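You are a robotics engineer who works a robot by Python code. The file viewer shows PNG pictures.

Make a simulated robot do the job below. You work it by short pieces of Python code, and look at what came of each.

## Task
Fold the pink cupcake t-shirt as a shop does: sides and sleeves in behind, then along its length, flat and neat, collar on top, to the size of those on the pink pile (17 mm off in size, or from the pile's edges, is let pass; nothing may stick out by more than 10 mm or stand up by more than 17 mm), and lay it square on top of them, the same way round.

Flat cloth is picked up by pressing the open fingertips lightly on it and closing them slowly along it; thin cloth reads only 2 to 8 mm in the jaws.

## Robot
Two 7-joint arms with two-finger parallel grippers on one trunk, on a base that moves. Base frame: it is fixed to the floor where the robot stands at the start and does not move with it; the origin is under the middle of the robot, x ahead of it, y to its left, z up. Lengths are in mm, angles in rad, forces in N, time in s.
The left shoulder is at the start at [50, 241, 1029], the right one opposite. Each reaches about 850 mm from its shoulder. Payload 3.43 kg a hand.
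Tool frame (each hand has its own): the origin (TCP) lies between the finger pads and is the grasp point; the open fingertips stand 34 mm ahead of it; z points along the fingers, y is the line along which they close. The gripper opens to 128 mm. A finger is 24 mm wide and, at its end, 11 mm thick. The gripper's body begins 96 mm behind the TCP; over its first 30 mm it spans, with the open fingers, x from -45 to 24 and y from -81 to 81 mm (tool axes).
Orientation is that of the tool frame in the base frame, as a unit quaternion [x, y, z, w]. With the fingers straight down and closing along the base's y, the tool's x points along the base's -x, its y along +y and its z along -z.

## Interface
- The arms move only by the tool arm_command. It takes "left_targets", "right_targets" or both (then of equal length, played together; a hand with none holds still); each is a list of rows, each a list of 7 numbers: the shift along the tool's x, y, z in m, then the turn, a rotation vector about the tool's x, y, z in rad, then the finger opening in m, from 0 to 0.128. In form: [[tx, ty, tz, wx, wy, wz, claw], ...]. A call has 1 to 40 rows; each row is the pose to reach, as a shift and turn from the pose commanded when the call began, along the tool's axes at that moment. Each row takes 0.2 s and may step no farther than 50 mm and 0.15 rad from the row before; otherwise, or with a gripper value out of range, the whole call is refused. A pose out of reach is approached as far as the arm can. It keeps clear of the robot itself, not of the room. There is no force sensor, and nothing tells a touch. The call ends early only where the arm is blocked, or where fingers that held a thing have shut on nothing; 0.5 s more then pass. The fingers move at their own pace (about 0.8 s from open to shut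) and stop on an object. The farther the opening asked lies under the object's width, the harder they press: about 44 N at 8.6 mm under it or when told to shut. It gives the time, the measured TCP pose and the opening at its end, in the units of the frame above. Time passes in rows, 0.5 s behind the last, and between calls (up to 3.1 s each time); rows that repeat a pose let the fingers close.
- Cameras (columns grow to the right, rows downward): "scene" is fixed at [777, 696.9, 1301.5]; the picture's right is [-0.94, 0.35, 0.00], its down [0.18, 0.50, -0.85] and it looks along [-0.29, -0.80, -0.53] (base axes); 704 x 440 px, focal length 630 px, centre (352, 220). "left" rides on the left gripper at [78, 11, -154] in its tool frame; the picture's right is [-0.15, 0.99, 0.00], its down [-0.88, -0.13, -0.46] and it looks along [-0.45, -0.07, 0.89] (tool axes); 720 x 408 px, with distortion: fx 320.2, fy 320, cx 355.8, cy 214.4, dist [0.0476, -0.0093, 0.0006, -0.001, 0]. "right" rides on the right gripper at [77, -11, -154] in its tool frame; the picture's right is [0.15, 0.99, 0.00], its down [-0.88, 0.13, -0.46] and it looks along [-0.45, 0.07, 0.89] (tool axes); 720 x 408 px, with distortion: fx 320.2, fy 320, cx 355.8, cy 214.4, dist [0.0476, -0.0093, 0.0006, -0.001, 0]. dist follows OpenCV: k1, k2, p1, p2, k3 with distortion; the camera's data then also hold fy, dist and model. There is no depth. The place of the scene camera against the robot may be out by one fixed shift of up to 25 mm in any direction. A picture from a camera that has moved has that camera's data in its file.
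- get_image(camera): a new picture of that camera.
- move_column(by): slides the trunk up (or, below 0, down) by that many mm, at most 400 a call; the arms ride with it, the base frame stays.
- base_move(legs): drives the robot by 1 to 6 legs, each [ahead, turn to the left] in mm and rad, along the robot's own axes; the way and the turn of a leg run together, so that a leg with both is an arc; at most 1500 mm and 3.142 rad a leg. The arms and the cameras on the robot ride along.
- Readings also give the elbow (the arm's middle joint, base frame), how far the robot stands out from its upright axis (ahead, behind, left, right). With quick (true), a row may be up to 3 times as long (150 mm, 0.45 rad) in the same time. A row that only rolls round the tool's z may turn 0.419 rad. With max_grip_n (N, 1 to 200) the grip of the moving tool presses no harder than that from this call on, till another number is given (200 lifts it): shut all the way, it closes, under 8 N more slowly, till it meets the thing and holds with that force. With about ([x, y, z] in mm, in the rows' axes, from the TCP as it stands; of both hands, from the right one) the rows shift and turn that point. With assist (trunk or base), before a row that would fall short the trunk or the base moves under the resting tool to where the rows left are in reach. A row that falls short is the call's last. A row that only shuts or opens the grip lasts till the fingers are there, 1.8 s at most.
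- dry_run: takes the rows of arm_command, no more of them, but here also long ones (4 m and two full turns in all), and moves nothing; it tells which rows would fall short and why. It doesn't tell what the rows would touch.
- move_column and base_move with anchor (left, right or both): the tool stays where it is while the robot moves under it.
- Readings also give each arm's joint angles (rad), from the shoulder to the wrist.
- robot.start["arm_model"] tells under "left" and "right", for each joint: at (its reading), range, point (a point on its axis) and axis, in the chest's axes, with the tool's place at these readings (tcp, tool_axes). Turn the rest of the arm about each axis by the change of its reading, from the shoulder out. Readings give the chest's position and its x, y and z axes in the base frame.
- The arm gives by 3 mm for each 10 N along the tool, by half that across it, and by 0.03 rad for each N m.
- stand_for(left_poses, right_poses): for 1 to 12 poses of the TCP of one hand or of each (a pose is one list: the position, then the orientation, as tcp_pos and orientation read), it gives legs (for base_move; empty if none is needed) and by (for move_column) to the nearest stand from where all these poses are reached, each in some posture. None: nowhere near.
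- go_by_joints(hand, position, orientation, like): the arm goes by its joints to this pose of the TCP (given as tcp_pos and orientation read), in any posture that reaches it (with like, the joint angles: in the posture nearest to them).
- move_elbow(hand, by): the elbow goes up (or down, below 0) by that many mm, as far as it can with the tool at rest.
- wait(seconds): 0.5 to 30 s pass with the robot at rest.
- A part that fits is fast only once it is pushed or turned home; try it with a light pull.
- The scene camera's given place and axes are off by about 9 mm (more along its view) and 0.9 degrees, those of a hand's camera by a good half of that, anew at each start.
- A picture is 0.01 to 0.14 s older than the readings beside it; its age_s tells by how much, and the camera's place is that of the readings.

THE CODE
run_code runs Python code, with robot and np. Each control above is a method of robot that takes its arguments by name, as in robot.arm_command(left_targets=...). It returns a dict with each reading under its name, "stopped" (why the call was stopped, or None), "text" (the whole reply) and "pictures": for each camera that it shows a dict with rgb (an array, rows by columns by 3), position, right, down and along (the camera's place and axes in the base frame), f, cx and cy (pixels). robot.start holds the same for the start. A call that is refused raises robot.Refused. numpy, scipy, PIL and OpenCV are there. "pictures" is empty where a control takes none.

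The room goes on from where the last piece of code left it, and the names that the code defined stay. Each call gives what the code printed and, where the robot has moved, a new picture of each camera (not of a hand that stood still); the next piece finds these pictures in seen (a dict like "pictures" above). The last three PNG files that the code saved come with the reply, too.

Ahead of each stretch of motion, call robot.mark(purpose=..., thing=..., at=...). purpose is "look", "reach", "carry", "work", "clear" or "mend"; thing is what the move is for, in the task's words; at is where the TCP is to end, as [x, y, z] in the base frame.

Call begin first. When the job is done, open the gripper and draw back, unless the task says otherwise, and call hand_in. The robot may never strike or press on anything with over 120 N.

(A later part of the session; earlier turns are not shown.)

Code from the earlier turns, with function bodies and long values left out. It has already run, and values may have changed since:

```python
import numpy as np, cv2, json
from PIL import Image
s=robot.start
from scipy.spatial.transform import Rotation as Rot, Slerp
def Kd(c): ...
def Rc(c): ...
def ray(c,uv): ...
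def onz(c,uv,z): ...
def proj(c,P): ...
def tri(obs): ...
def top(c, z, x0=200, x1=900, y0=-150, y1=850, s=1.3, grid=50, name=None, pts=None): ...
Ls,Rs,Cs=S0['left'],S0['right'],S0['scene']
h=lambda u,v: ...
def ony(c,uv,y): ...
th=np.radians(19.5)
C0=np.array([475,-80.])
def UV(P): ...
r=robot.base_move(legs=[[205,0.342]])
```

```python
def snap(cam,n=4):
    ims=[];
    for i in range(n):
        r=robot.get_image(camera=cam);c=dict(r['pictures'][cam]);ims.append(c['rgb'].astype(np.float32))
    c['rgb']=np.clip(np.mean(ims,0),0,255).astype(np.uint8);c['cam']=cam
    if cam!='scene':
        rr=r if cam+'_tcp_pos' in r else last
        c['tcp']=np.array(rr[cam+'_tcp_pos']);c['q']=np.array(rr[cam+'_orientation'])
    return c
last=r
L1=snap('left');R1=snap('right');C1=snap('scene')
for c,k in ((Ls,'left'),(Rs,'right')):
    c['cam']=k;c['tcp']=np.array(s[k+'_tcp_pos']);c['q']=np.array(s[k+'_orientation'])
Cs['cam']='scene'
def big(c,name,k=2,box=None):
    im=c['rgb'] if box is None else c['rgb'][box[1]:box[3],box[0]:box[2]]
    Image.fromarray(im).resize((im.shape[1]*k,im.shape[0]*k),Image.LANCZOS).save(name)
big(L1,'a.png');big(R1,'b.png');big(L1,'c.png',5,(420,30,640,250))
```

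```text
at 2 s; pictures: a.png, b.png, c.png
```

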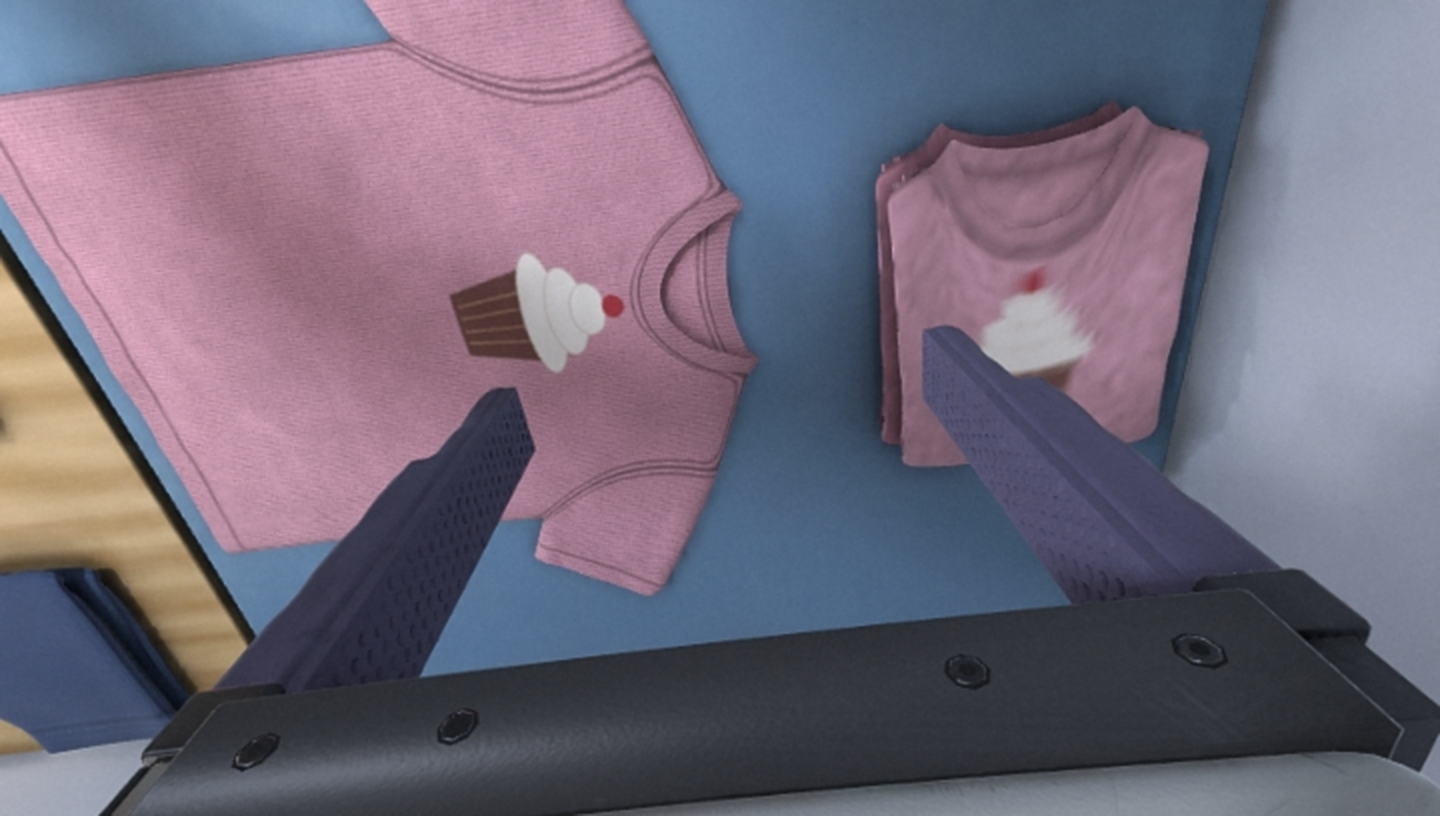

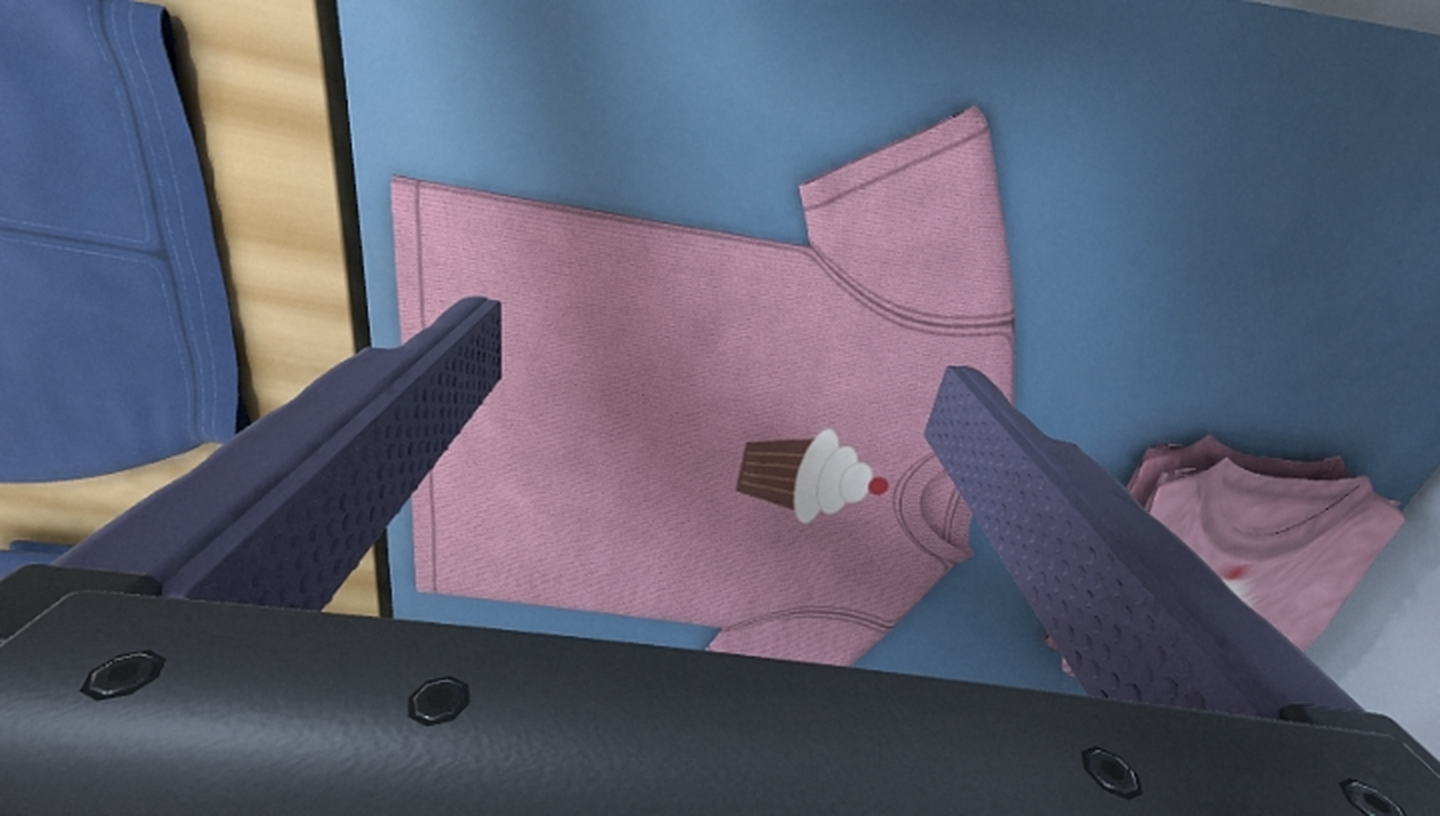

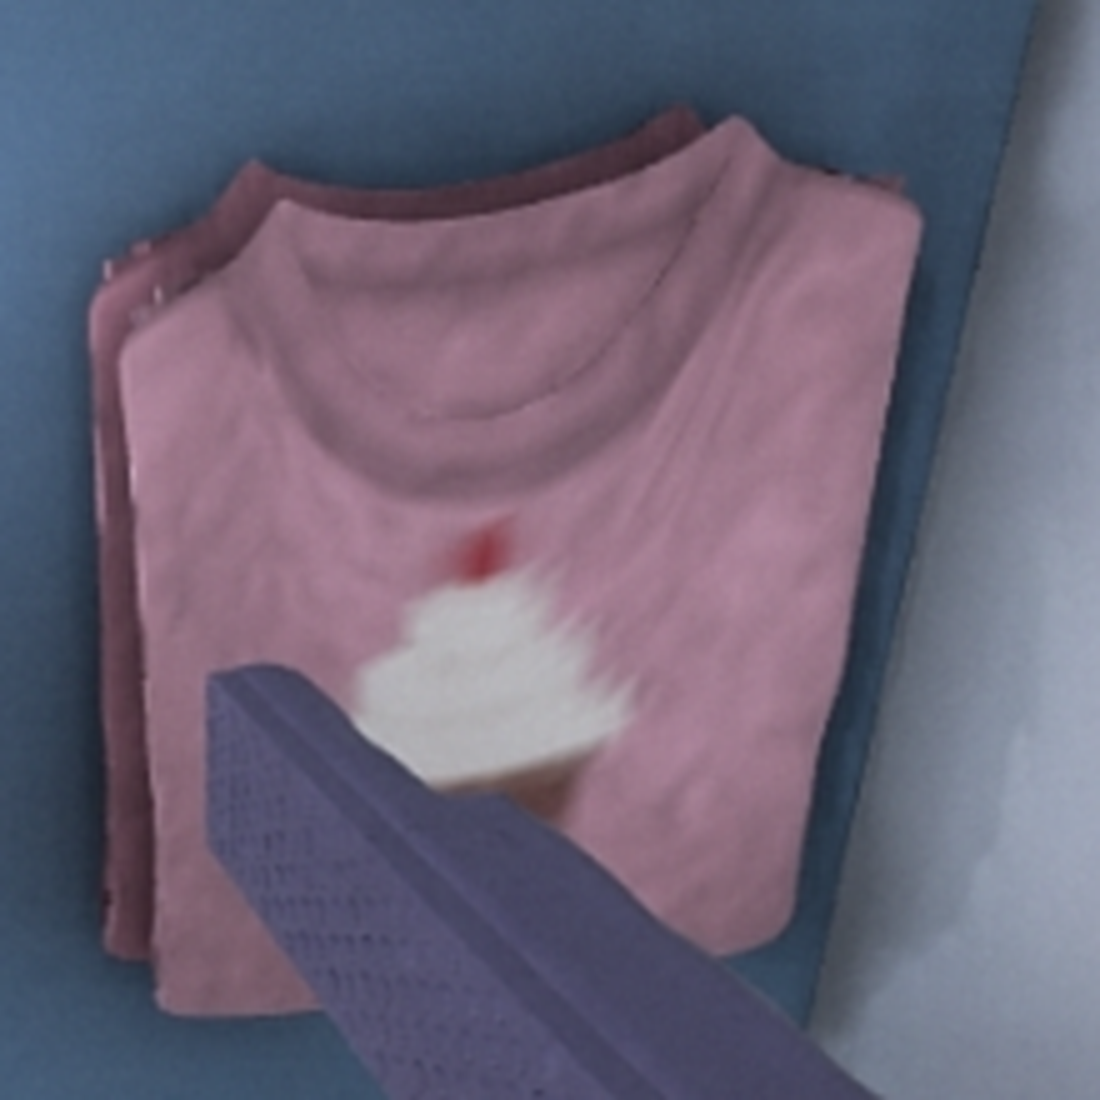

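```python
from scipy.optimize import least_squares
O={'Ls':dict(cherry=(920,412),ca=(779,450),cb=(801,490),hemN=(403,431),apN=(706,270),slN=(662,234),stN=(752,69),tc=(213,247),colN=(1027,290),apF=(884,607),ssN=(925,197),
   ptR=(1255,168),psR=(1199,243),pbR=(1253,468),pch=(1377,263),ltR=(1226,155),ltL=(1421,69),lsR=(1171,212),lbR=(1217,451)),
'L1':dict(cherry=(612,305),ca=(450,295),cb=(470,354),apN=(394,41),apF=(541,518),slF=(535,556),hemF=(225,552),colN=(741,205),colF=(759,360),ssN=(653,52),ssF=(716,470),
   ptR=(952,140),ptL=(1135,106),psR=(889,198),pbR=(904,464),pch=(1033,282),ltR=(941,124),ltL=(1114,102),lsR=(877,180),lbR=(884,443),psL=(1208,145)),
'R1':dict(cherry=(878,486),ca=(746,442),cb=(736,490),hemN=(392,176),hemF=(417,591),apN=(809,246),slN=(799,186),stN=(975,106),apF=(721,628),slF=(706,649),colF=(973,554),ssN=(1014,323),ssF=(893,623),
   ptR=(1227,458),ptL=(1366,475),pch=(1237,572),ltR=(1210,434),ltL=(1340,456),psL=(1404,512)),
'Rs':dict(ca=(955,628),cb=(955,661),hemN=(639,530),tc=(555,349),stN=(1083,351),ssN=(1169,483),ltR=(1401,516),ptR=(1429,540)),
'Cs':dict(ca=(612,806),cb=(541,850),hemN=(573,501),hemF=(82,713),apN=(838,699),slN=(862,655),stN=(1052,700),tc=(730,420))}
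VW=dict(Ls=Ls,L1=L1,R1=R1,Rs=Rs,Cs=Cs)
FT={'left':[((12,-64),(515,389)),((-12,-64),(535,447)),((12,64),(923,331)),((-12,64),(924,398))],
    'right':[((12,-64),(500,302)),((-12,-64),(501,378)),((12,64),(950,367)),((-12,64),(924,433))]}
CAL={k:np.zeros(6) for k in('left','right','scene')}
def fix(c,cal=None):
    p=(cal or CAL)[c['cam']];R=Rc(c);d=dict(c)
    d['position']=np.array(c['position'])+p[:3]@R
    R2=Rot.from_rotvec(p[3:]).as_matrix()@R
    d['right'],d['down'],d['along']=R2
    return d
names=sorted({n for o in O.values() for n in o})
X0={n:tri([(VW[v],h(*O[v][n])) for v in O if n in O[v]])[0] for n in names}
def unpack(x):
    cal={k:x[6*i:6*i+6]*np.array([1,1,1,.001,.001,.001]) for i,k in enumerate(('left','right','scene'))}
    return cal,x[18:20],dict(zip(names,x[20:].reshape(-1,3)))
def res(x,verbose=False):
    cal,fg,X=unpack(x);e=[]
    for v,o in O.items():
        c=fix(VW[v],cal)
        d=proj(c,[X[n] for n in o])-np.array([h(*o[n]) for n in o]);e.append(d.ravel()/0.6)
        if verbose:print(v,{n:tuple(np.round(q,1)) for n,q in zip(o,d) if np.abs(q).max()>.9})
    for k,c0 in(('left',L1),('right',R1)):
        c=fix(c0,cal);Rt=Rot.from_quat(c0['q']).as_matrix()
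        P=[c0['tcp']+Rt@np.array([np.sign(a[0])*(12+fg[0]),np.sign(a[1])*(64+fg[1]),34]) for a,b in FT[k]]
        d=proj(c,P)-np.array([h(*b) for a,b in FT[k]]);e.append(d.ravel()/1.0)
        if verbose:print(k,d.round(1).tolist())
    e+= [x[0:3]/3,x[3:6]/5,x[6:9]/3,x[9:12]/5,x[12:15]/12,x[15:18]/9,fg/1.5]
    return np.concatenate(e)
x0=np.r_[np.zeros(20),np.concatenate([X0[n] for n in names])]
sol=least_squares(res,x0,loss='soft_l1');res(sol.x,True)
CAL,fg,X=unpack(sol.x);print(sol.x[:20].round(1))
for n in names:print(n,X[n].round(1),UV(X[n]).round(1))
```

```text
Ls {'apF': (np.float64(-1.3), np.float64(0.1)), 'ssN': (np.float64(1.0), np.float64(0.7)), 'lsR': (np.float64(-0.3), np.float64(5.7))}
L1 {'slF': (np.float64(0.2), np.float64(-3.9)), 'ssF': (np.float64(0.2), np.float64(-1.1))}
R1 {'slF': (np.float64(-0.4), np.float64(1.7)), 'ssN': (np.float64(-0.0), np.float64(-2.6)), 'ssF': (np.float64(-0.4), np.float64(1.0))}
Rs {'ssN': (np.float64(0.4), np.float64(-2.3))}
Cs {}
left [[-0.1, -0.3], [-0.3, 1.2], [0.3, -0.8], [-0.3, -1.1]]
right [[0.0, 0.8], [-0.1, -0.2], [-1.2, -0.5], [0.3, 0.3]]
[ -3.2  -4.9  -0.7  -0.7  -1.5  -4.6  -1.7   0.2  16.    1.    6.1  -0.1
  -4.6  12.8  -3.9 -10.3   2.7  -9.4  -0.9  -0.1]
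apF [850.6 340.6 798.9] [[494.5 271. ]]
apN [533.5 232.8 797.8] [[159.5 275.3]]
ca [676.3 266.7 803.1] [[305.5 259.6]]
cb [716.7 280.4 801.9] [[348.1 259. ]]
cherry [661.1 374.6 802.3] [[327.2 366.5]]
colF [682.  484.2 797. ] [[383.5 462.7]]
colN [580.5 448.1 796.5] [[275.7 462.6]]
hemF [932.7  92.3 799.5] [[489.    9.6]]
hemN [619.7 -14.2 797.8] [[158.4  13.7]]
lbR [726.  592.  804.5] [[460.9 549.7]]
lsR [547.4 527.8 807.9] [[271.1 548.7]]
ltL [482.4 651.2 804.3] [[251.1 686.7]]
ltR [511.9 554.5 806.2] [[246.5 585.8]]
pbR [730.7 603.8 824.5] [[469.3 559.3]]
pch [585.2 635.5 832.8] [[342.7 637.7]]
psL [494.2 702.1 825.4] [[279.2 730.8]]
psR [555.4 531.1 831.6] [[279.8 549.1]]
ptL [484.2 651.8 825.7] [[252.9 686.7]]
ptR [518.4 557.3 827.7] [[253.7 586.3]]
slF [878.4 338.9 803.7] [[520.1 260.2]]
slN [505.3 207.2 801. ] [[124.5 260.6]]
ssF [777.7 471.8 796.4] [[469.6 419.1]]
ssN [509.  378.9 801. ] [[185.3 421.2]]
stN [421.2 276.3 797.9] [[ 68.2 353.8]]
tc [473.6 -87.1 793.7] [[-3.6 -6.2]]
at 2 s; pictures: none, as the robot has not moved
```

```python
eU=np.array([np.cos(th),np.sin(th),0]);eV=np.array([-np.sin(th),np.cos(th),0]);eZ=np.array([0,0,1.])
RT=np.c_[eU,eV,eZ];OT=np.r_[C0,0]
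def B(p): return np.asarray(p,float)@RT.T+OT     # table -> base
def T(p): return (np.asarray(p,float)-OT)@RT     # base -> table
def tv(c,z,u0=0,u1=650,v0=-50,v1=820,s=1.5,grid=50,name=None,pts=None,polys=None,gain=1.0):
    c=fix(c);W=int((v1-v0)*s);H=int((u1-u0)*s)
    Vv,Uu=np.meshgrid(v1-np.arange(W)/s,u1-np.arange(H)/s)
    uv=proj(c,B(np.c_[Uu.ravel(),Vv.ravel(),np.full(Uu.size,z)])).astype(np.float32)
    im=cv2.remap(c['rgb'],uv[:,0].reshape(H,W),uv[:,1].reshape(H,W),cv2.INTER_CUBIC)
    im=np.ascontiguousarray(np.clip(im*gain,0,255).astype(np.uint8))
    px=lambda p:(int(round((v1-p[1])*s)),int(round((u1-p[0])*s)))
    if grid:
        ov=im.copy();us=range(int(np.ceil(u0/grid))*grid,int(u1)+1,grid);vs=range(int(np.ceil(v0/grid))*grid,int(v1)+1,grid)
        for u in us: cv2.line(ov,px((u,v0)),px((u,v1)),(255,255,0),1)
        for v in vs: cv2.line(ov,px((u0,v)),px((u1,v)),(255,255,0),1)
        im=cv2.addWeighted(im,.8,ov,.2,0)
        for u in us: cv2.putText(im,str(u),(2,px((u,0))[1]-2),0,.4,(255,255,0),1)
        for v in vs: cv2.putText(im,str(v),(px((0,v))[0]+2,12),0,.4,(255,255,0),1)
    for p in (pts if pts is not None else []): cv2.circle(im,px(p),3,(0,255,0),-1)
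    for pl in (polys or []): cv2.polylines(im,[np.array([px(p) for p in pl])],True,(0,255,0),1)
    if name: Image.fromarray(im).save(name)
    return im
tv(L1,800,name='a.png')
ims=[tv(c,828,220,500,510,770,s=2.2,grid=20,gain=1.3) for c in (L1,Ls,R1)]
Image.fromarray(np.hstack(ims)).save('b.png')
def crop(c,box,k,g=1.5):
    im=np.clip(c['rgb'][box[1]:box[3],box[0]:box[2]]*g,0,255).astype(np.uint8)
    return np.array(Image.fromarray(im).resize((im.shape[1]*k,im.shape[0]*k),Image.BICUBIC))
Image.fromarray(np.hstack([crop(Ls,(570,50,670,250),4),crop(Rs,(640,208,720,408),4),crop(R1,(550,150,720,350),4)])).save('c.png')
```

```text
at 2 s; pictures: a.png, b.png, c.png
```

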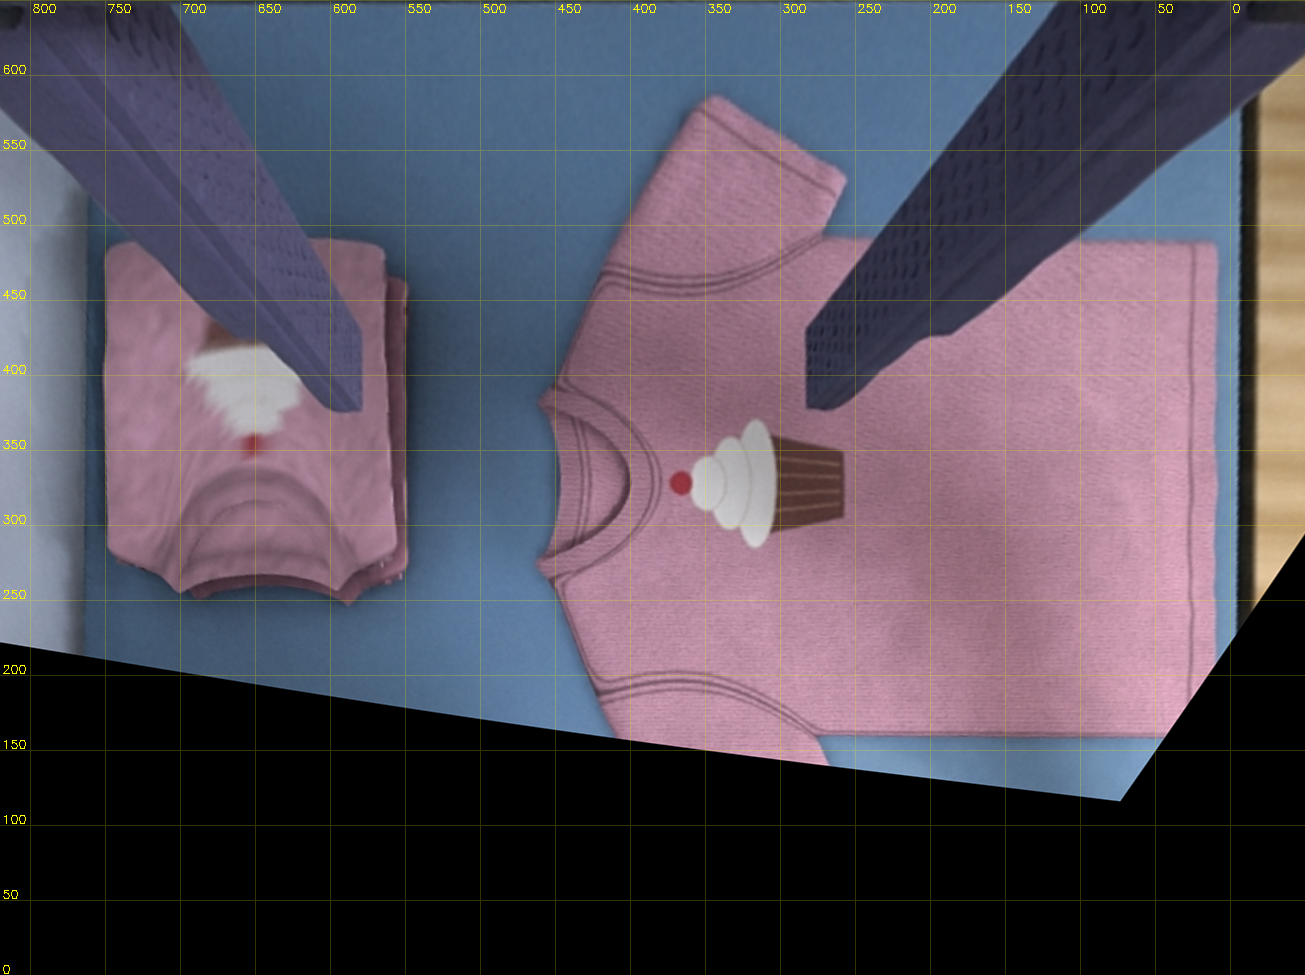

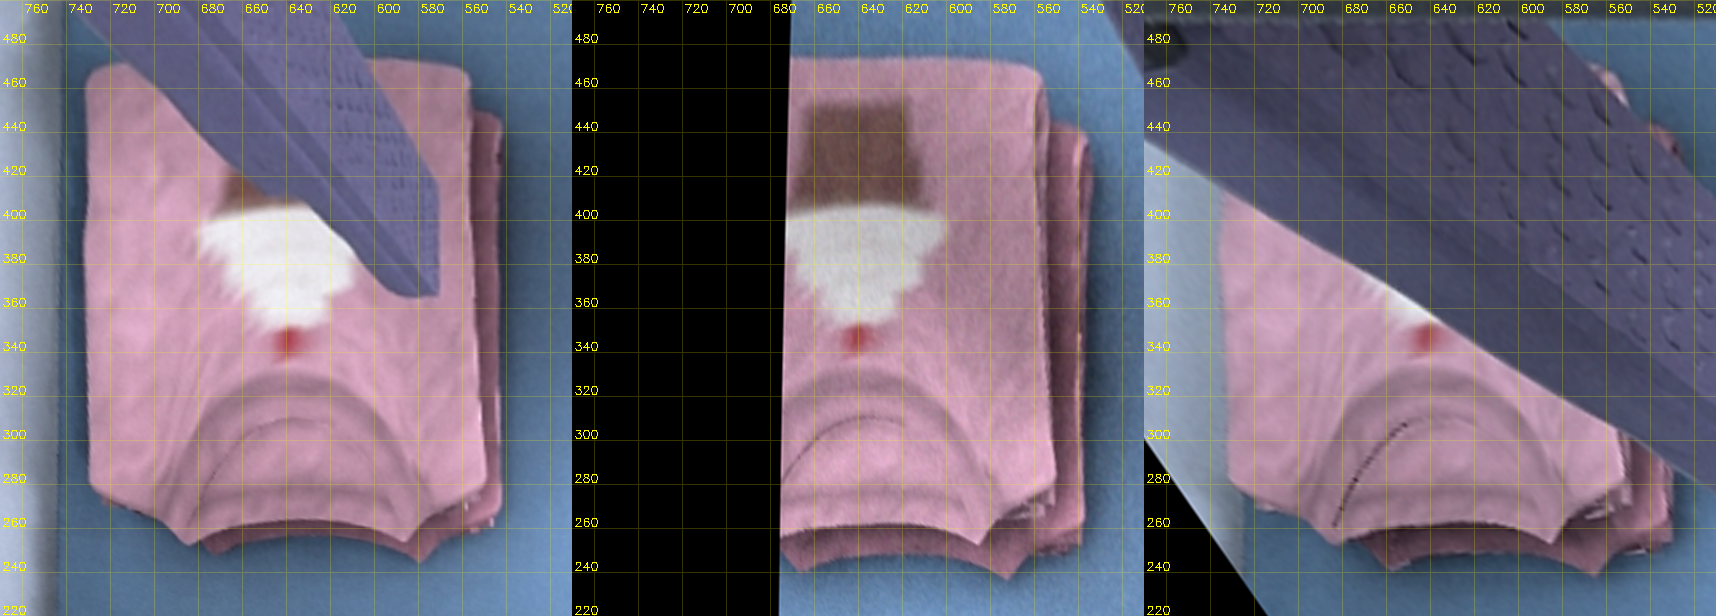

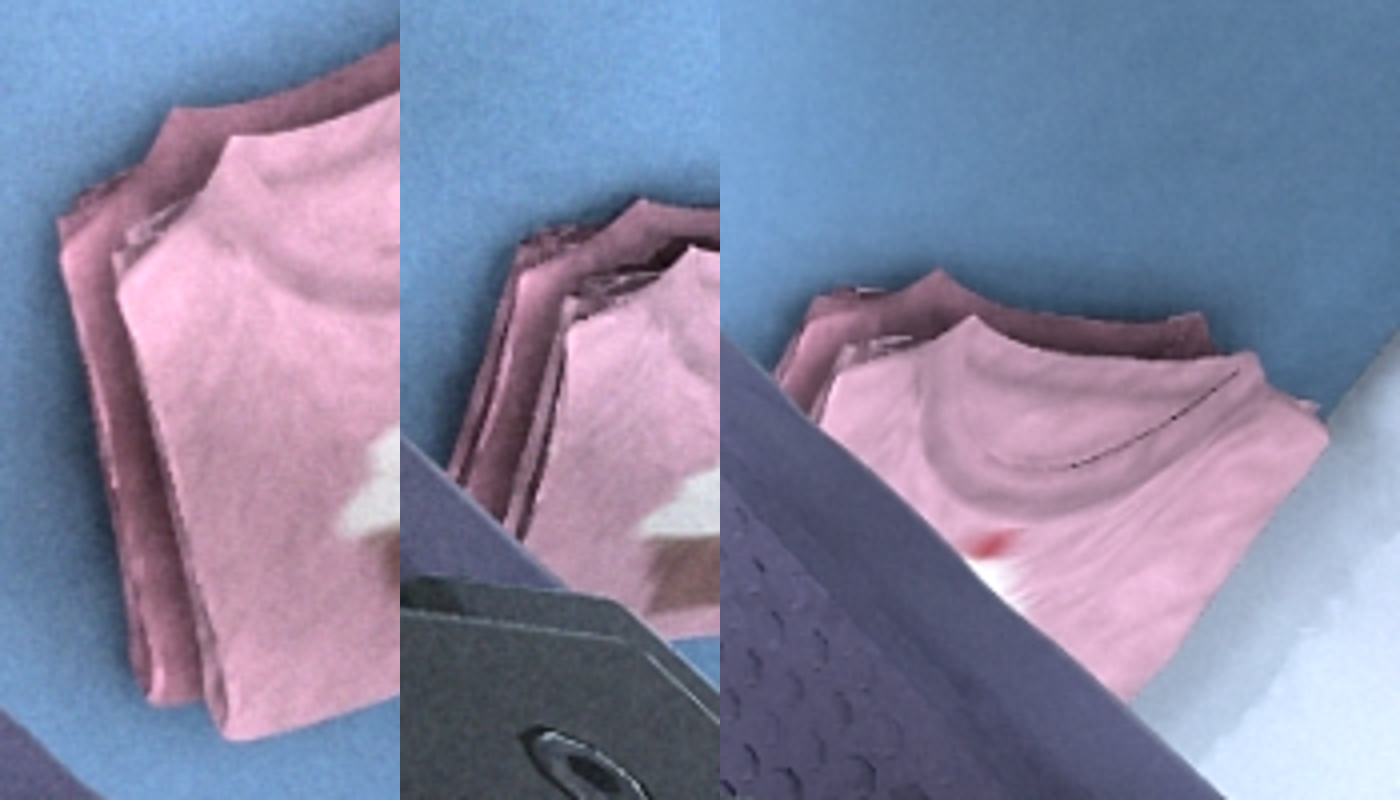

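```python
RTr=Rot.from_matrix(RT)
def ori(psi,tilt=0,tdir=0):
    """tool x toward psi (deg, table frame); fingers lean by tilt toward direction tdir"""
    p=np.radians(psi);x=np.array([np.cos(p),np.sin(p),0]);z=np.array([0,0,-1.]);R=Rot.from_matrix(np.c_[x,np.cross(z,x),z])
    d=np.radians(tdir);ax=np.cross(z,[np.cos(d),np.sin(d),0])
    return Rot.from_rotvec(ax*np.radians(tilt))*R
TIP=np.array([0,0,34.])
def meas(r,hn):
    R=RTr.inv()*Rot.from_quat(r[hn+'_orientation']);return T(r[hn+'_tcp_pos'])+R.apply(TIP),R
CMD={}
def sync(r,hands=('left','right')):
    for hn in hands:
        p,R=meas(r,hn);CMD[hn]=(p,R,CMD[hn][2] if hn in CMD else r[hn+'_width'])
sync(last)
def torows(hn,poses):
    p0,R0,_=CMD[hn];t0=p0-R0.apply(TIP)
    return [list(map(float,np.r_[R0.inv().apply(np.array(p,float)-R.apply(TIP)-t0)/1000,(R0.inv()*R).as_rotvec(),w/1000])) for p,R,w in poses]
def seg(a,b,n):
    sl=Slerp([0,1],Rot.concatenate([a[1],b[1]]))
    return [(np.array(a[0],float)*(1-t)+np.array(b[0],float)*t,sl(t),a[2]*(1-t)+b[2]*t) for t in np.arange(1,n+1)/n]
def nrows(a,b,step=40,rs=.13):
    d=np.linalg.norm((np.array(a[0])-a[1].apply(TIP))-(np.array(b[0])-b[1].apply(TIP)))
    return max(1,int(np.ceil(max(d/step,(a[1].inv()*b[1]).magnitude()/rs))))
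def plan(way,step=40,rs=.13):
    """way: dict hand -> waypoints (tip,R,opening); both hands are timed together"""
    out={k:[] for k in way};cur={k:CMD[k] for k in way}
    for i in range(len(next(iter(way.values())))):
        st=step[i] if isinstance(step,(list,tuple)) else step
        n=max(nrows(cur[k],way[k][i],st,rs) for k in way)
        for k in way: out[k]+=seg(cur[k],way[k][i],n);cur[k]=way[k][i]
    return out
def dry(P):
    r=robot.dry_run(**{k+'_targets':torows(k,v) for k,v in P.items()});print(r['text']);return r
def show(r):
    for hn in('left','right'):
        p,R=meas(r,hn);print(hn,'tip',p.round(1),'err',(p-CMD[hn][0]).round(1),'rot err',np.round((R*CMD[hn][1].inv()).as_rotvec(),3),'w',r[hn+'_width'],'elbow',T(r[hn+'_elbow']).round(),'q',r[hn+'_joint angles'])
    print('stopped',r['stopped'],'t',r['time_s'],'chest',T(r['chest position']).round(),r['stands out'])
def go(P,**kw):
    global last
    r=robot.arm_command(**{k+'_targets':torows(k,v) for k,v in P.items()},**kw);last=r
    for k,v in P.items():CMD[k]=(np.array(v[-1][0],float),v[-1][1],v[-1][2])
    show(r)
    if r['stopped']:print(r['text'])
    return r
def mark(purpose,thing,pose): robot.mark(purpose=purpose,thing=thing,at=[round(float(a),1) for a in B(np.array(pose[0],float)-pose[1].apply(TIP))])
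ZT=795
print(CMD['left'][0],CMD['right'][0])
def both(lst,vl=423,vr=27):
    return {'left':[((u,vl,ZT+z),ori(-90,t),w) for u,z,t,w in lst],'right':[((u,vr,ZT+z),ori(90,t),w) for u,z,t,w in lst]}
print('V2');dry(both([(400,80,0,45),(417,0,0,45),(420,150,15,0),(440,345,35,0),(280,190,25,0),(110,10,15,0)]))
print('V1');dry(both([(235,80,0,45),(235,0,0,45),(180,170,15,0),(60,345,35,0),(200,190,10,0),(370,10,-12,0)]))
```

```text
[ 295.36387107  442.96778465 1048.60033995] [ 154.01559787  214.77466092 1049.00006799]
V2
left hand would fall short: row 6 (row 6: joint 4 at its end (1 is at the shoulder); short by 19.0 mm and 0.017 rad; the last pose is in reach with the trunk moved by -50.0 mm; with assist the robot looks for a place from which the rows are in reach)
right hand would fall short: row 6 (row 6: joint 4 at its end (1 is at the shoulder); short by 9.0 mm and 0.0 rad; the last pose is in reach with the trunk moved by -50.0 mm; with assist the robot looks for a place from which the rows are in reach)
V1
every row is in reach
at 2 s; pictures: scene
```

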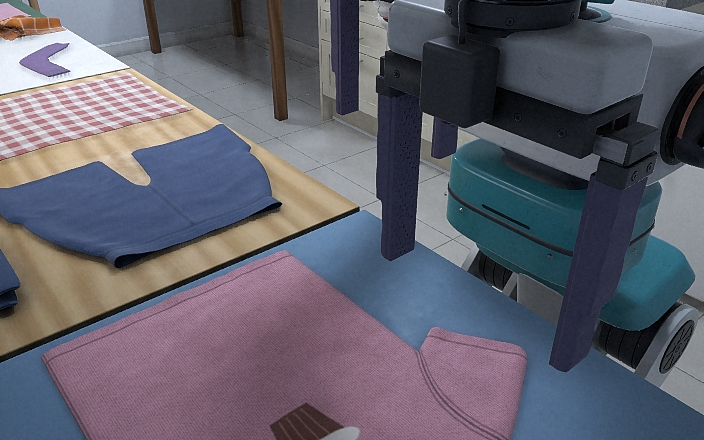

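```python
gl=((237.5,423,ZT+55),ori(-90),42);gr=((233,29,ZT+55),ori(90),42)
mark("reach","pink cupcake t-shirt",gl)
r=go(plan({'left':[gl],'right':[gr]}))
L2=snap('left');R2=snap('right');C2=snap('scene')
```

```text
left tip [237.1 423.6 850.1] err [-0.4  0.6  0.1] rot err [0.002 0.001 0.003] w 41.7 elbow [  29.  633. 1172.] q [2.239, 0.716, -2.178, 1.77, -1.108, 1.368, -0.721]
right tip [233.3  28.9 850.3] err [ 0.3 -0.1  0.3] rot err [ 0.002  0.001 -0.005] w 41.8 elbow [  47. -196. 1193.] q [2.272, 0.578, -2.208, 1.777, -1.028, 1.288, -0.63]
stopped None t 4.9 chest [-218.  199. 1029.] [520.0, 280.0, 510.0, 470.0]
at 5 s; pictures: scene, right, left
```

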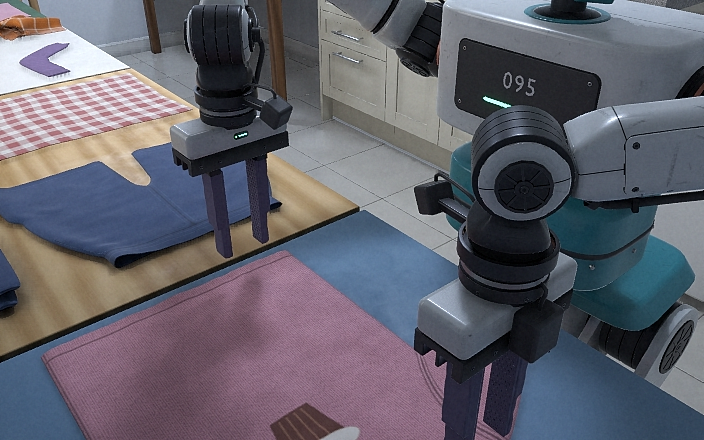

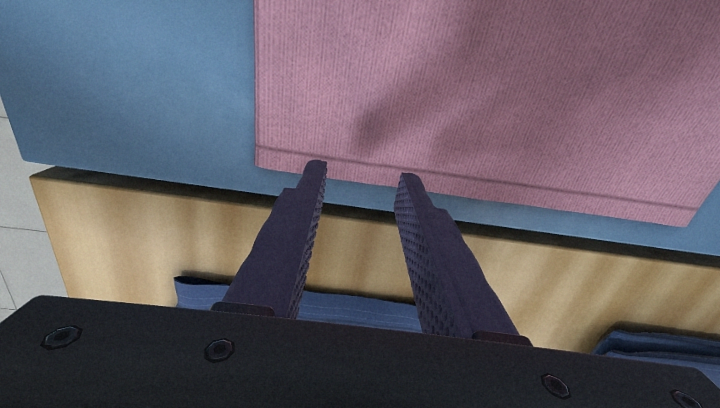

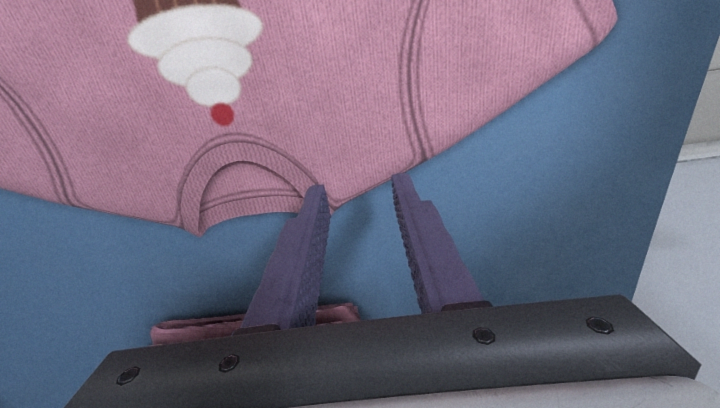

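```python
big(L2,'a.png');big(R2,'b.png');big(C2,'c.png')
```

```text
at 5 s; pictures: a.png, b.png, c.png
```

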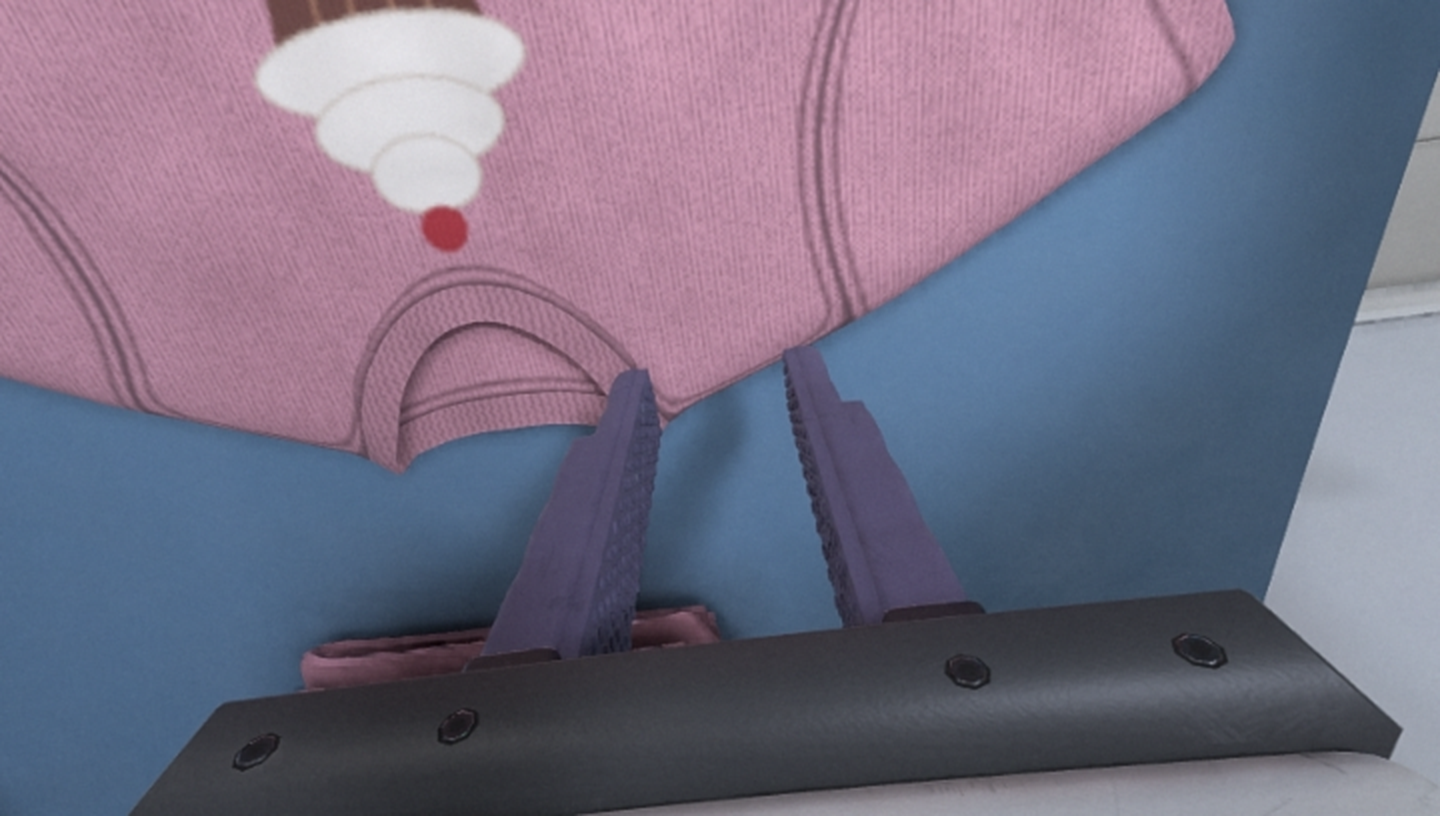

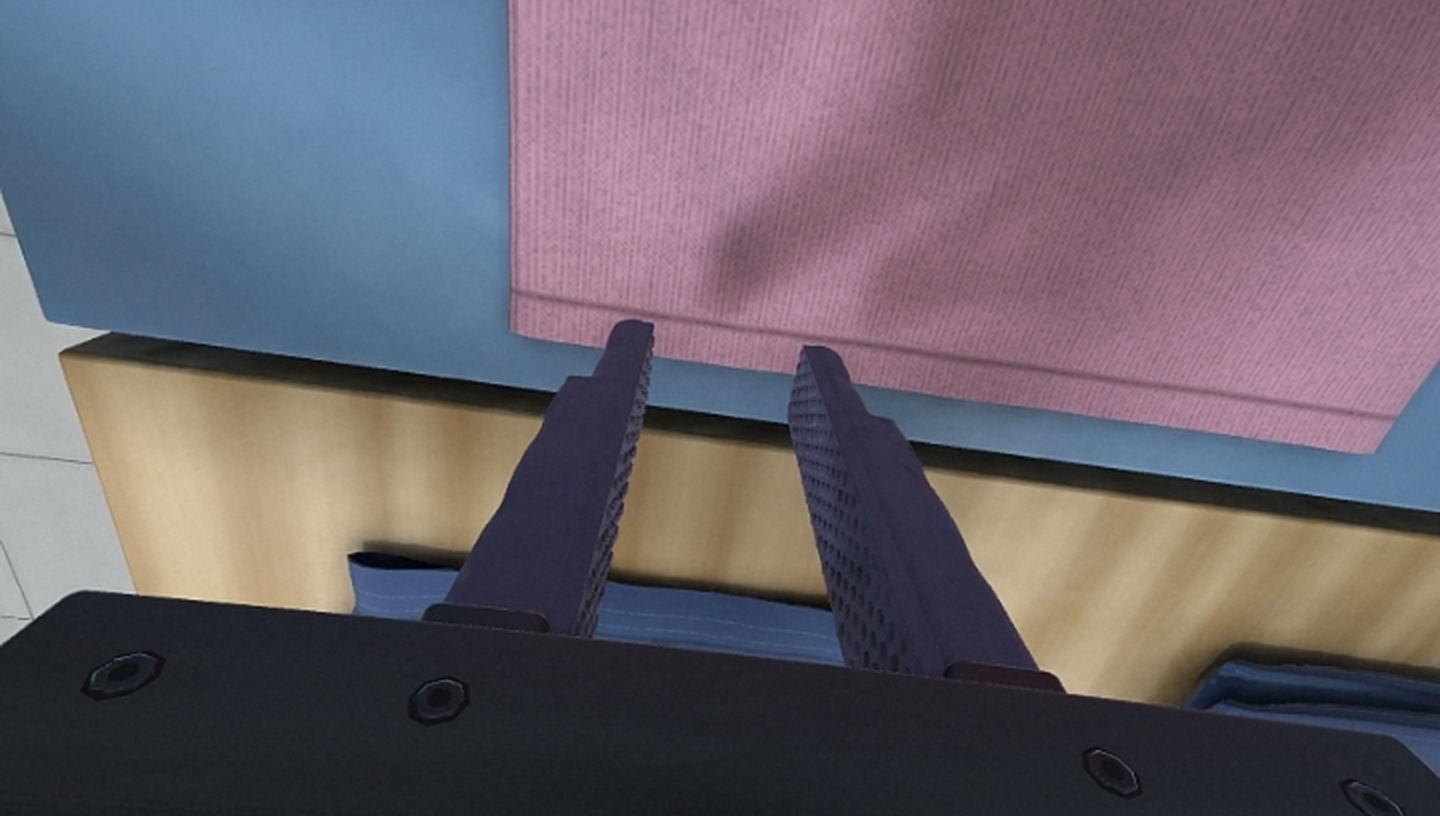

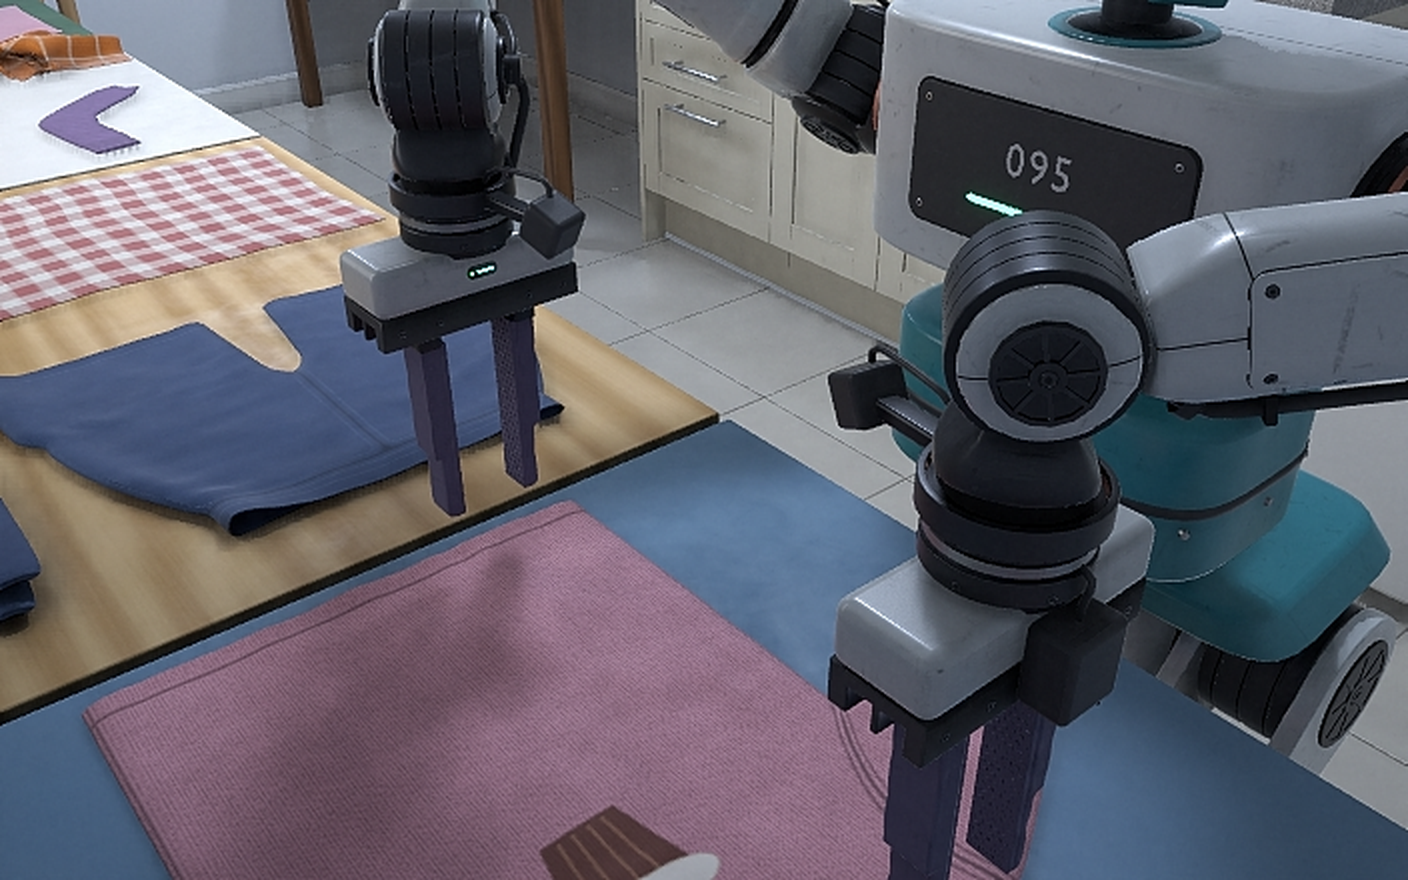

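```python
VW.update(L2=L2,R2=R2)
O['L2']=dict(cherry=(445,228),colF=(401,473),ssN=(849,320),ssF=(138,410))
O['R2']=dict(hemN=(511,331),hemF=(1374,453),tc=(46,321),hsN=(511,290),hsF=(1398,416),wc=(59,354))
O['R1'].update(hsN=(419,180),hsF=(436,592));O['Rs'].update(hsN=(657,527));O['L1'].update(hsF=(241,551));O['Cs'].update(hsN=(583,511),hsF=(89,729),wc=(718,414));O['Ls'].update(wc=(200,254))
for v,n in(('Ls','lsR'),('L1','lsR'),('L1','slF'),('R1','slF'),('R1','ssN'),('Rs','ssN')):O[v].pop(n,None)
FT2={'left':(L2,[((12,-20.85),(647,370)),((12,20.85),(783,351))]),'right':(R2,[((12,-20.9),(653,323)),((12,20.9),(805,347))])}
names=sorted({n for o in O.values() for n in o})
X0={n:tri([(fix(VW[v]),h(*O[v][n])) for v in O if n in O[v]])[0] for n in names}
def res(x,verbose=False):
    cal,fg,X=unpack(x);e=[]
    for v,o in O.items():
        c=fix(VW[v],cal)
        d=proj(c,[X[n] for n in o])-np.array([h(*o[n]) for n in o]);e.append(d.ravel()/0.6)
        if verbose:print(v,{n:np.round(q,1).tolist() for n,q in zip(o,d) if np.abs(q).max()>.9})
    for k,c0,F in(('left',L1,FT['left']),('right',R1,FT['right']),('left',)+FT2['left'],('right',)+FT2['right']):
        c=fix(c0,cal);Rt=Rot.from_quat(c0['q']).as_matrix()
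        P=[c0['tcp']+Rt@np.array([np.sign(a[0])*(12+fg[0]),a[1]+np.sign(a[1])*fg[1],34]) for a,b in F]
        d=proj(c,P)-np.array([h(*b) for a,b in F]);e.append(d.ravel()/1.0)
        if verbose:print(k,d.round(1).tolist())
    Rt=Rot.from_quat(R2['q']).as_matrix()
    d=proj(fix(Cs,cal),[R2['tcp']+Rt@np.array([11,y,34]) for y in(32,21,-21,-32)])-np.array([h(*b) for b in[(449,516),(465,511),(525,487),(538,483)]])
    if verbose:print('scene',d.round(1).tolist())
    e=np.concatenate(e+[d.ravel()/1.5]);e=np.sign(e)*np.sqrt(2*(np.sqrt(1+e*e)-1))
    return np.concatenate([e,x[0:3]/[4,4,9],x[3:6]/6,x[6:9]/[4,4,9],x[9:12]/6,x[12:15]/12,x[15:18]/9,fg/1.5])
x0=np.r_[sol.x[:20],np.concatenate([X0[n] for n in names])]
sol=least_squares(res,x0);res(sol.x,True)
CAL,fg,X=unpack(sol.x);print(sol.x[:20].round(1))
for n in names:print(n,T(X[n]).round(1))
print('wall',T(onz(fix(Rs),[h(1105,0),h(1092,230)],0)).round(),T(onz(fix(L2),[h(1365,292)],0)).round())
tv(L2,800,150,500,300,560,s=2.5,grid=20,name='a.png');tv(R2,799,130,520,-30,200,s=2.5,grid=20,name='b.png');
```

```text
Ls {'apF': [-1.5, -0.0], 'pch': [-0.3, 0.9], 'wc': [-1.2, 0.3]}
L1 {'hemF': [1.0, 0.1], 'ssN': [0.6, 1.1], 'hsF': [2.7, -0.6]}
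R1 {'ssF': [-0.7, 2.1]}
Rs {}
Cs {'tc': [-1.0, -0.7], 'hsN': [1.0, 0.5]}
L2 {'ssN': [1.2, -0.9]}
R2 {}
left [[-0.4, -0.7], [-0.5, 0.9], [-0.4, -1.0], [-0.9, -1.2]]
right [[0.2, 0.4], [0.1, -0.3], [-0.1, -0.8], [1.3, 0.2]]
left [[1.6, -0.0], [1.4, -0.2]]
right [[-0.6, 1.2], [-1.7, -0.4]]
scene [[-0.0, 0.4], [-0.3, -0.4], [-1.8, -0.5], [-1.1, -1.6]]
[ -3.   -5.4  -4.    3.1  -1.5  -3.9  -2.6  -0.2  14.1   4.7   3.6  -0.5
  -5.1  10.7  -3.8 -10.9   1.4 -10.1  -0.6   0.8]
apF [494.4 271.3 802.7]
apN [159.5 275.4 800.9]
ca [305.3 259.9 806.8]
cb [347.8 259.4 805.8]
cherry [326.7 366.7 805.4]
colF [382.6 463.2 799.7]
colN [275.4 462.8 800. ]
hemF [487.9  11.8 804.6]
hemN [158.5  14.5 801.1]
hsF [488.8  26.8 803.5]
hsN [158.5  29.4 800.3]
lbR [460.3 550.  808.5]
ltL [250.5 686.5 808. ]
ltR [246.1 585.6 810.2]
pbR [468.6 559.6 828.5]
pch [342.1 637.6 836.7]
psL [278.5 729.9 829.9]
psR [279.3 549.3 835.1]
ptL [252.4 686.2 829.8]
ptR [253.2 586.1 831.5]
slN [124.5 260.7 804.2]
ssF [470.3 418.6 801.9]
ssN [185.5 422.6 798.6]
stN [ 68.2 353.8 800.9]
tc [ -3.5  -6.3 797.2]
wc [ -5.1 -20.1 795.1]
wall [[-136.  760.    0.]
 [ 219.  771.    0.]] [[-766.  783.    0.]]
at 5 s; pictures: a.png, b.png
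```

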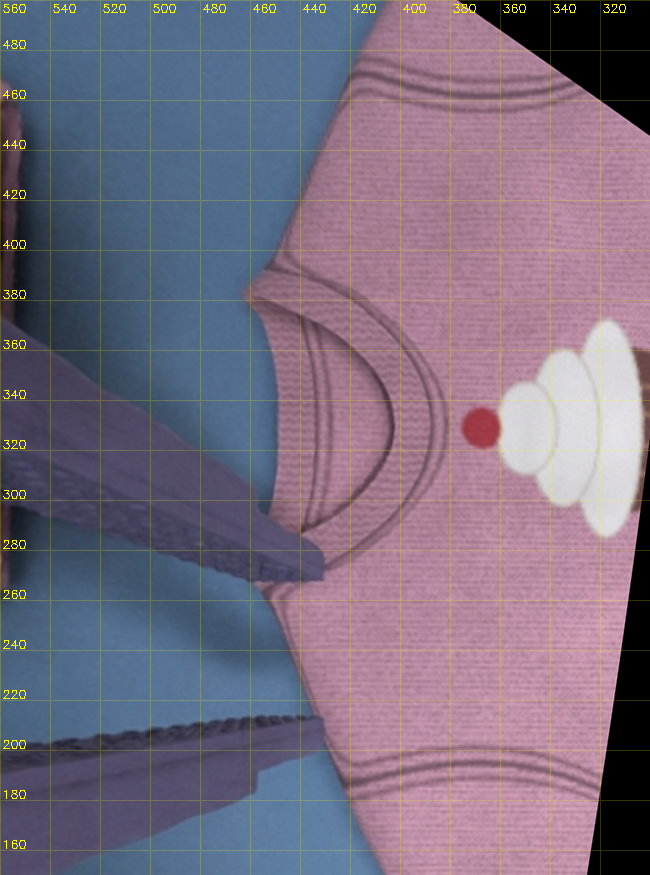

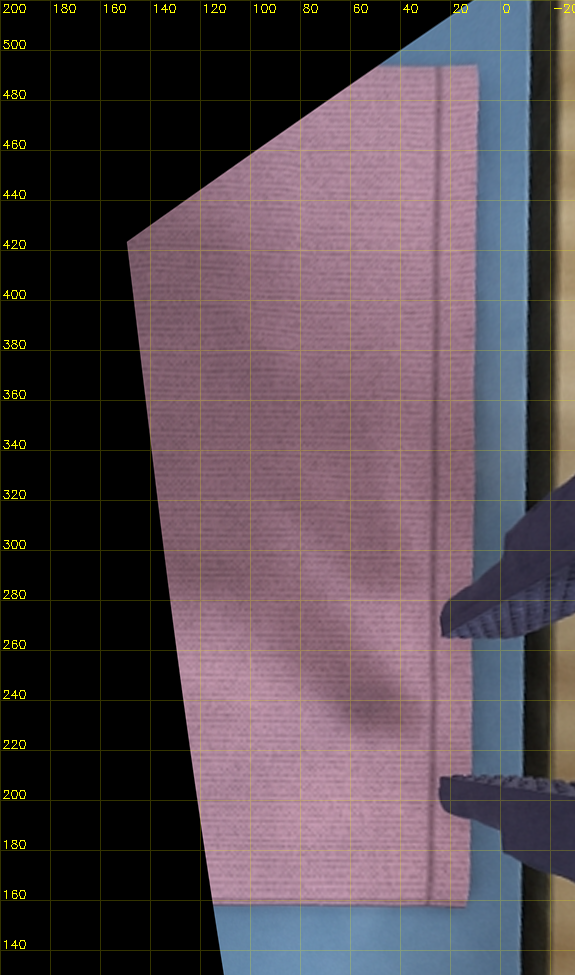

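```python
gl=((237.5,423,799),ori(-90),42);gr=((233,29,799),ori(90),42)
mark("reach","pink cupcake t-shirt",gl)
up=lambda g,dz,w=None:(np.array(g[0],float)+[0,0,dz],g[1],g[2] if w is None else w)
r=go(plan({'left':[up(gl,10),gl],'right':[up(gr,10),gr]},step=[25,4]))
```

```text
left tip [237.7 423.1 802.2] err [0.2 0.1 3.2] rot err [ 0.001 -0.002  0.001] w 41.7 elbow [  41.  638. 1144.] q [2.114, 0.738, -2.152, 1.803, -1.222, 1.306, -0.675]
right tip [232.7  28.9 802.6] err [-0.3 -0.1  3.6] rot err [ 0.002 -0.003 -0.002] w 41.8 elbow [  62. -201. 1165.] q [2.15, 0.599, -2.187, 1.813, -1.154, 1.229, -0.569]
stopped None t 6.2 chest [-219.  199. 1029.] [520.0, 280.0, 510.0, 470.0]
at 6 s; pictures: scene, right, left
```

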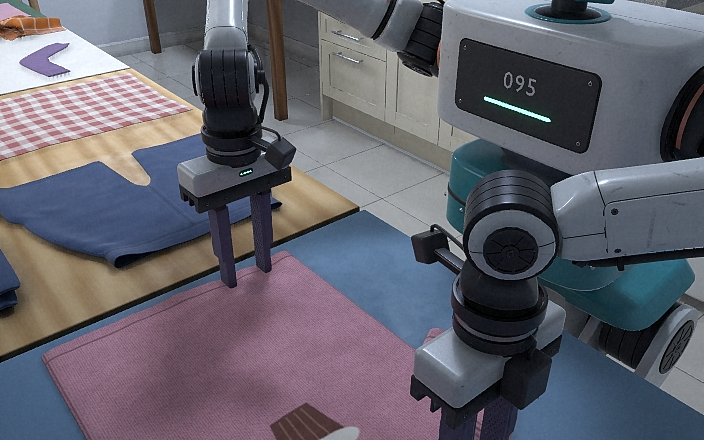

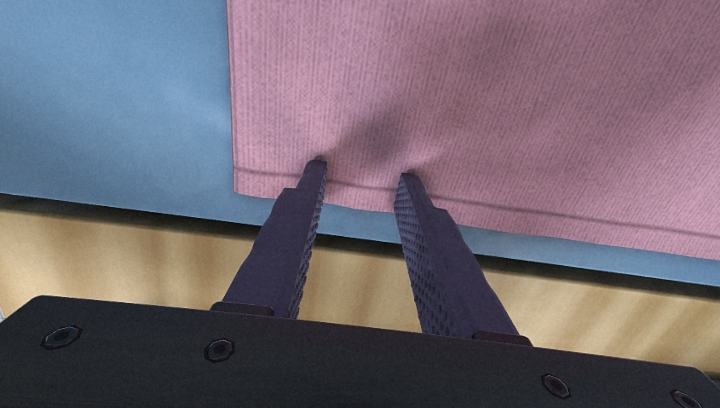

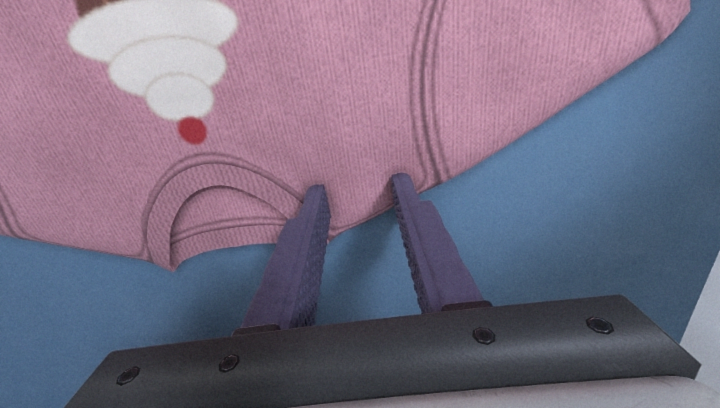

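```python
ZT=800
gl=up(gl,1.6);gr=up(gr,1.9)
mark("reach","pink cupcake t-shirt",gl)
ws=[42,37,32,27,22,17,13,0,0]
r=go({'left':[up(gl,0,w) for w in ws],'right':[up(gr,0,w) for w in ws]})
big(snap('left'),'a.png',4,(220,80,520,330));big(snap('right'),'b.png',4,(200,60,500,310))
```

```text
left tip [237.6 422.8 802.6] err [ 0.1 -0.2  2. ] rot err [ 0.003 -0.    -0.004] w 4.8 elbow [  41.  638. 1144.] q [2.114, 0.737, -2.15, 1.801, -1.222, 1.311, -0.677]
right tip [233.1  29.2 802.8] err [0.1 0.2 1.9] rot err [-0.006 -0.002 -0.004] w 4.6 elbow [  64. -200. 1165.] q [2.15, 0.592, -2.185, 1.81, -1.154, 1.234, -0.565]
stopped None t 18.9 chest [-218.  199. 1029.] [520.0, 280.0, 510.0, 470.0]
at 19 s; pictures: scene, right, left, a.png, b.png
```

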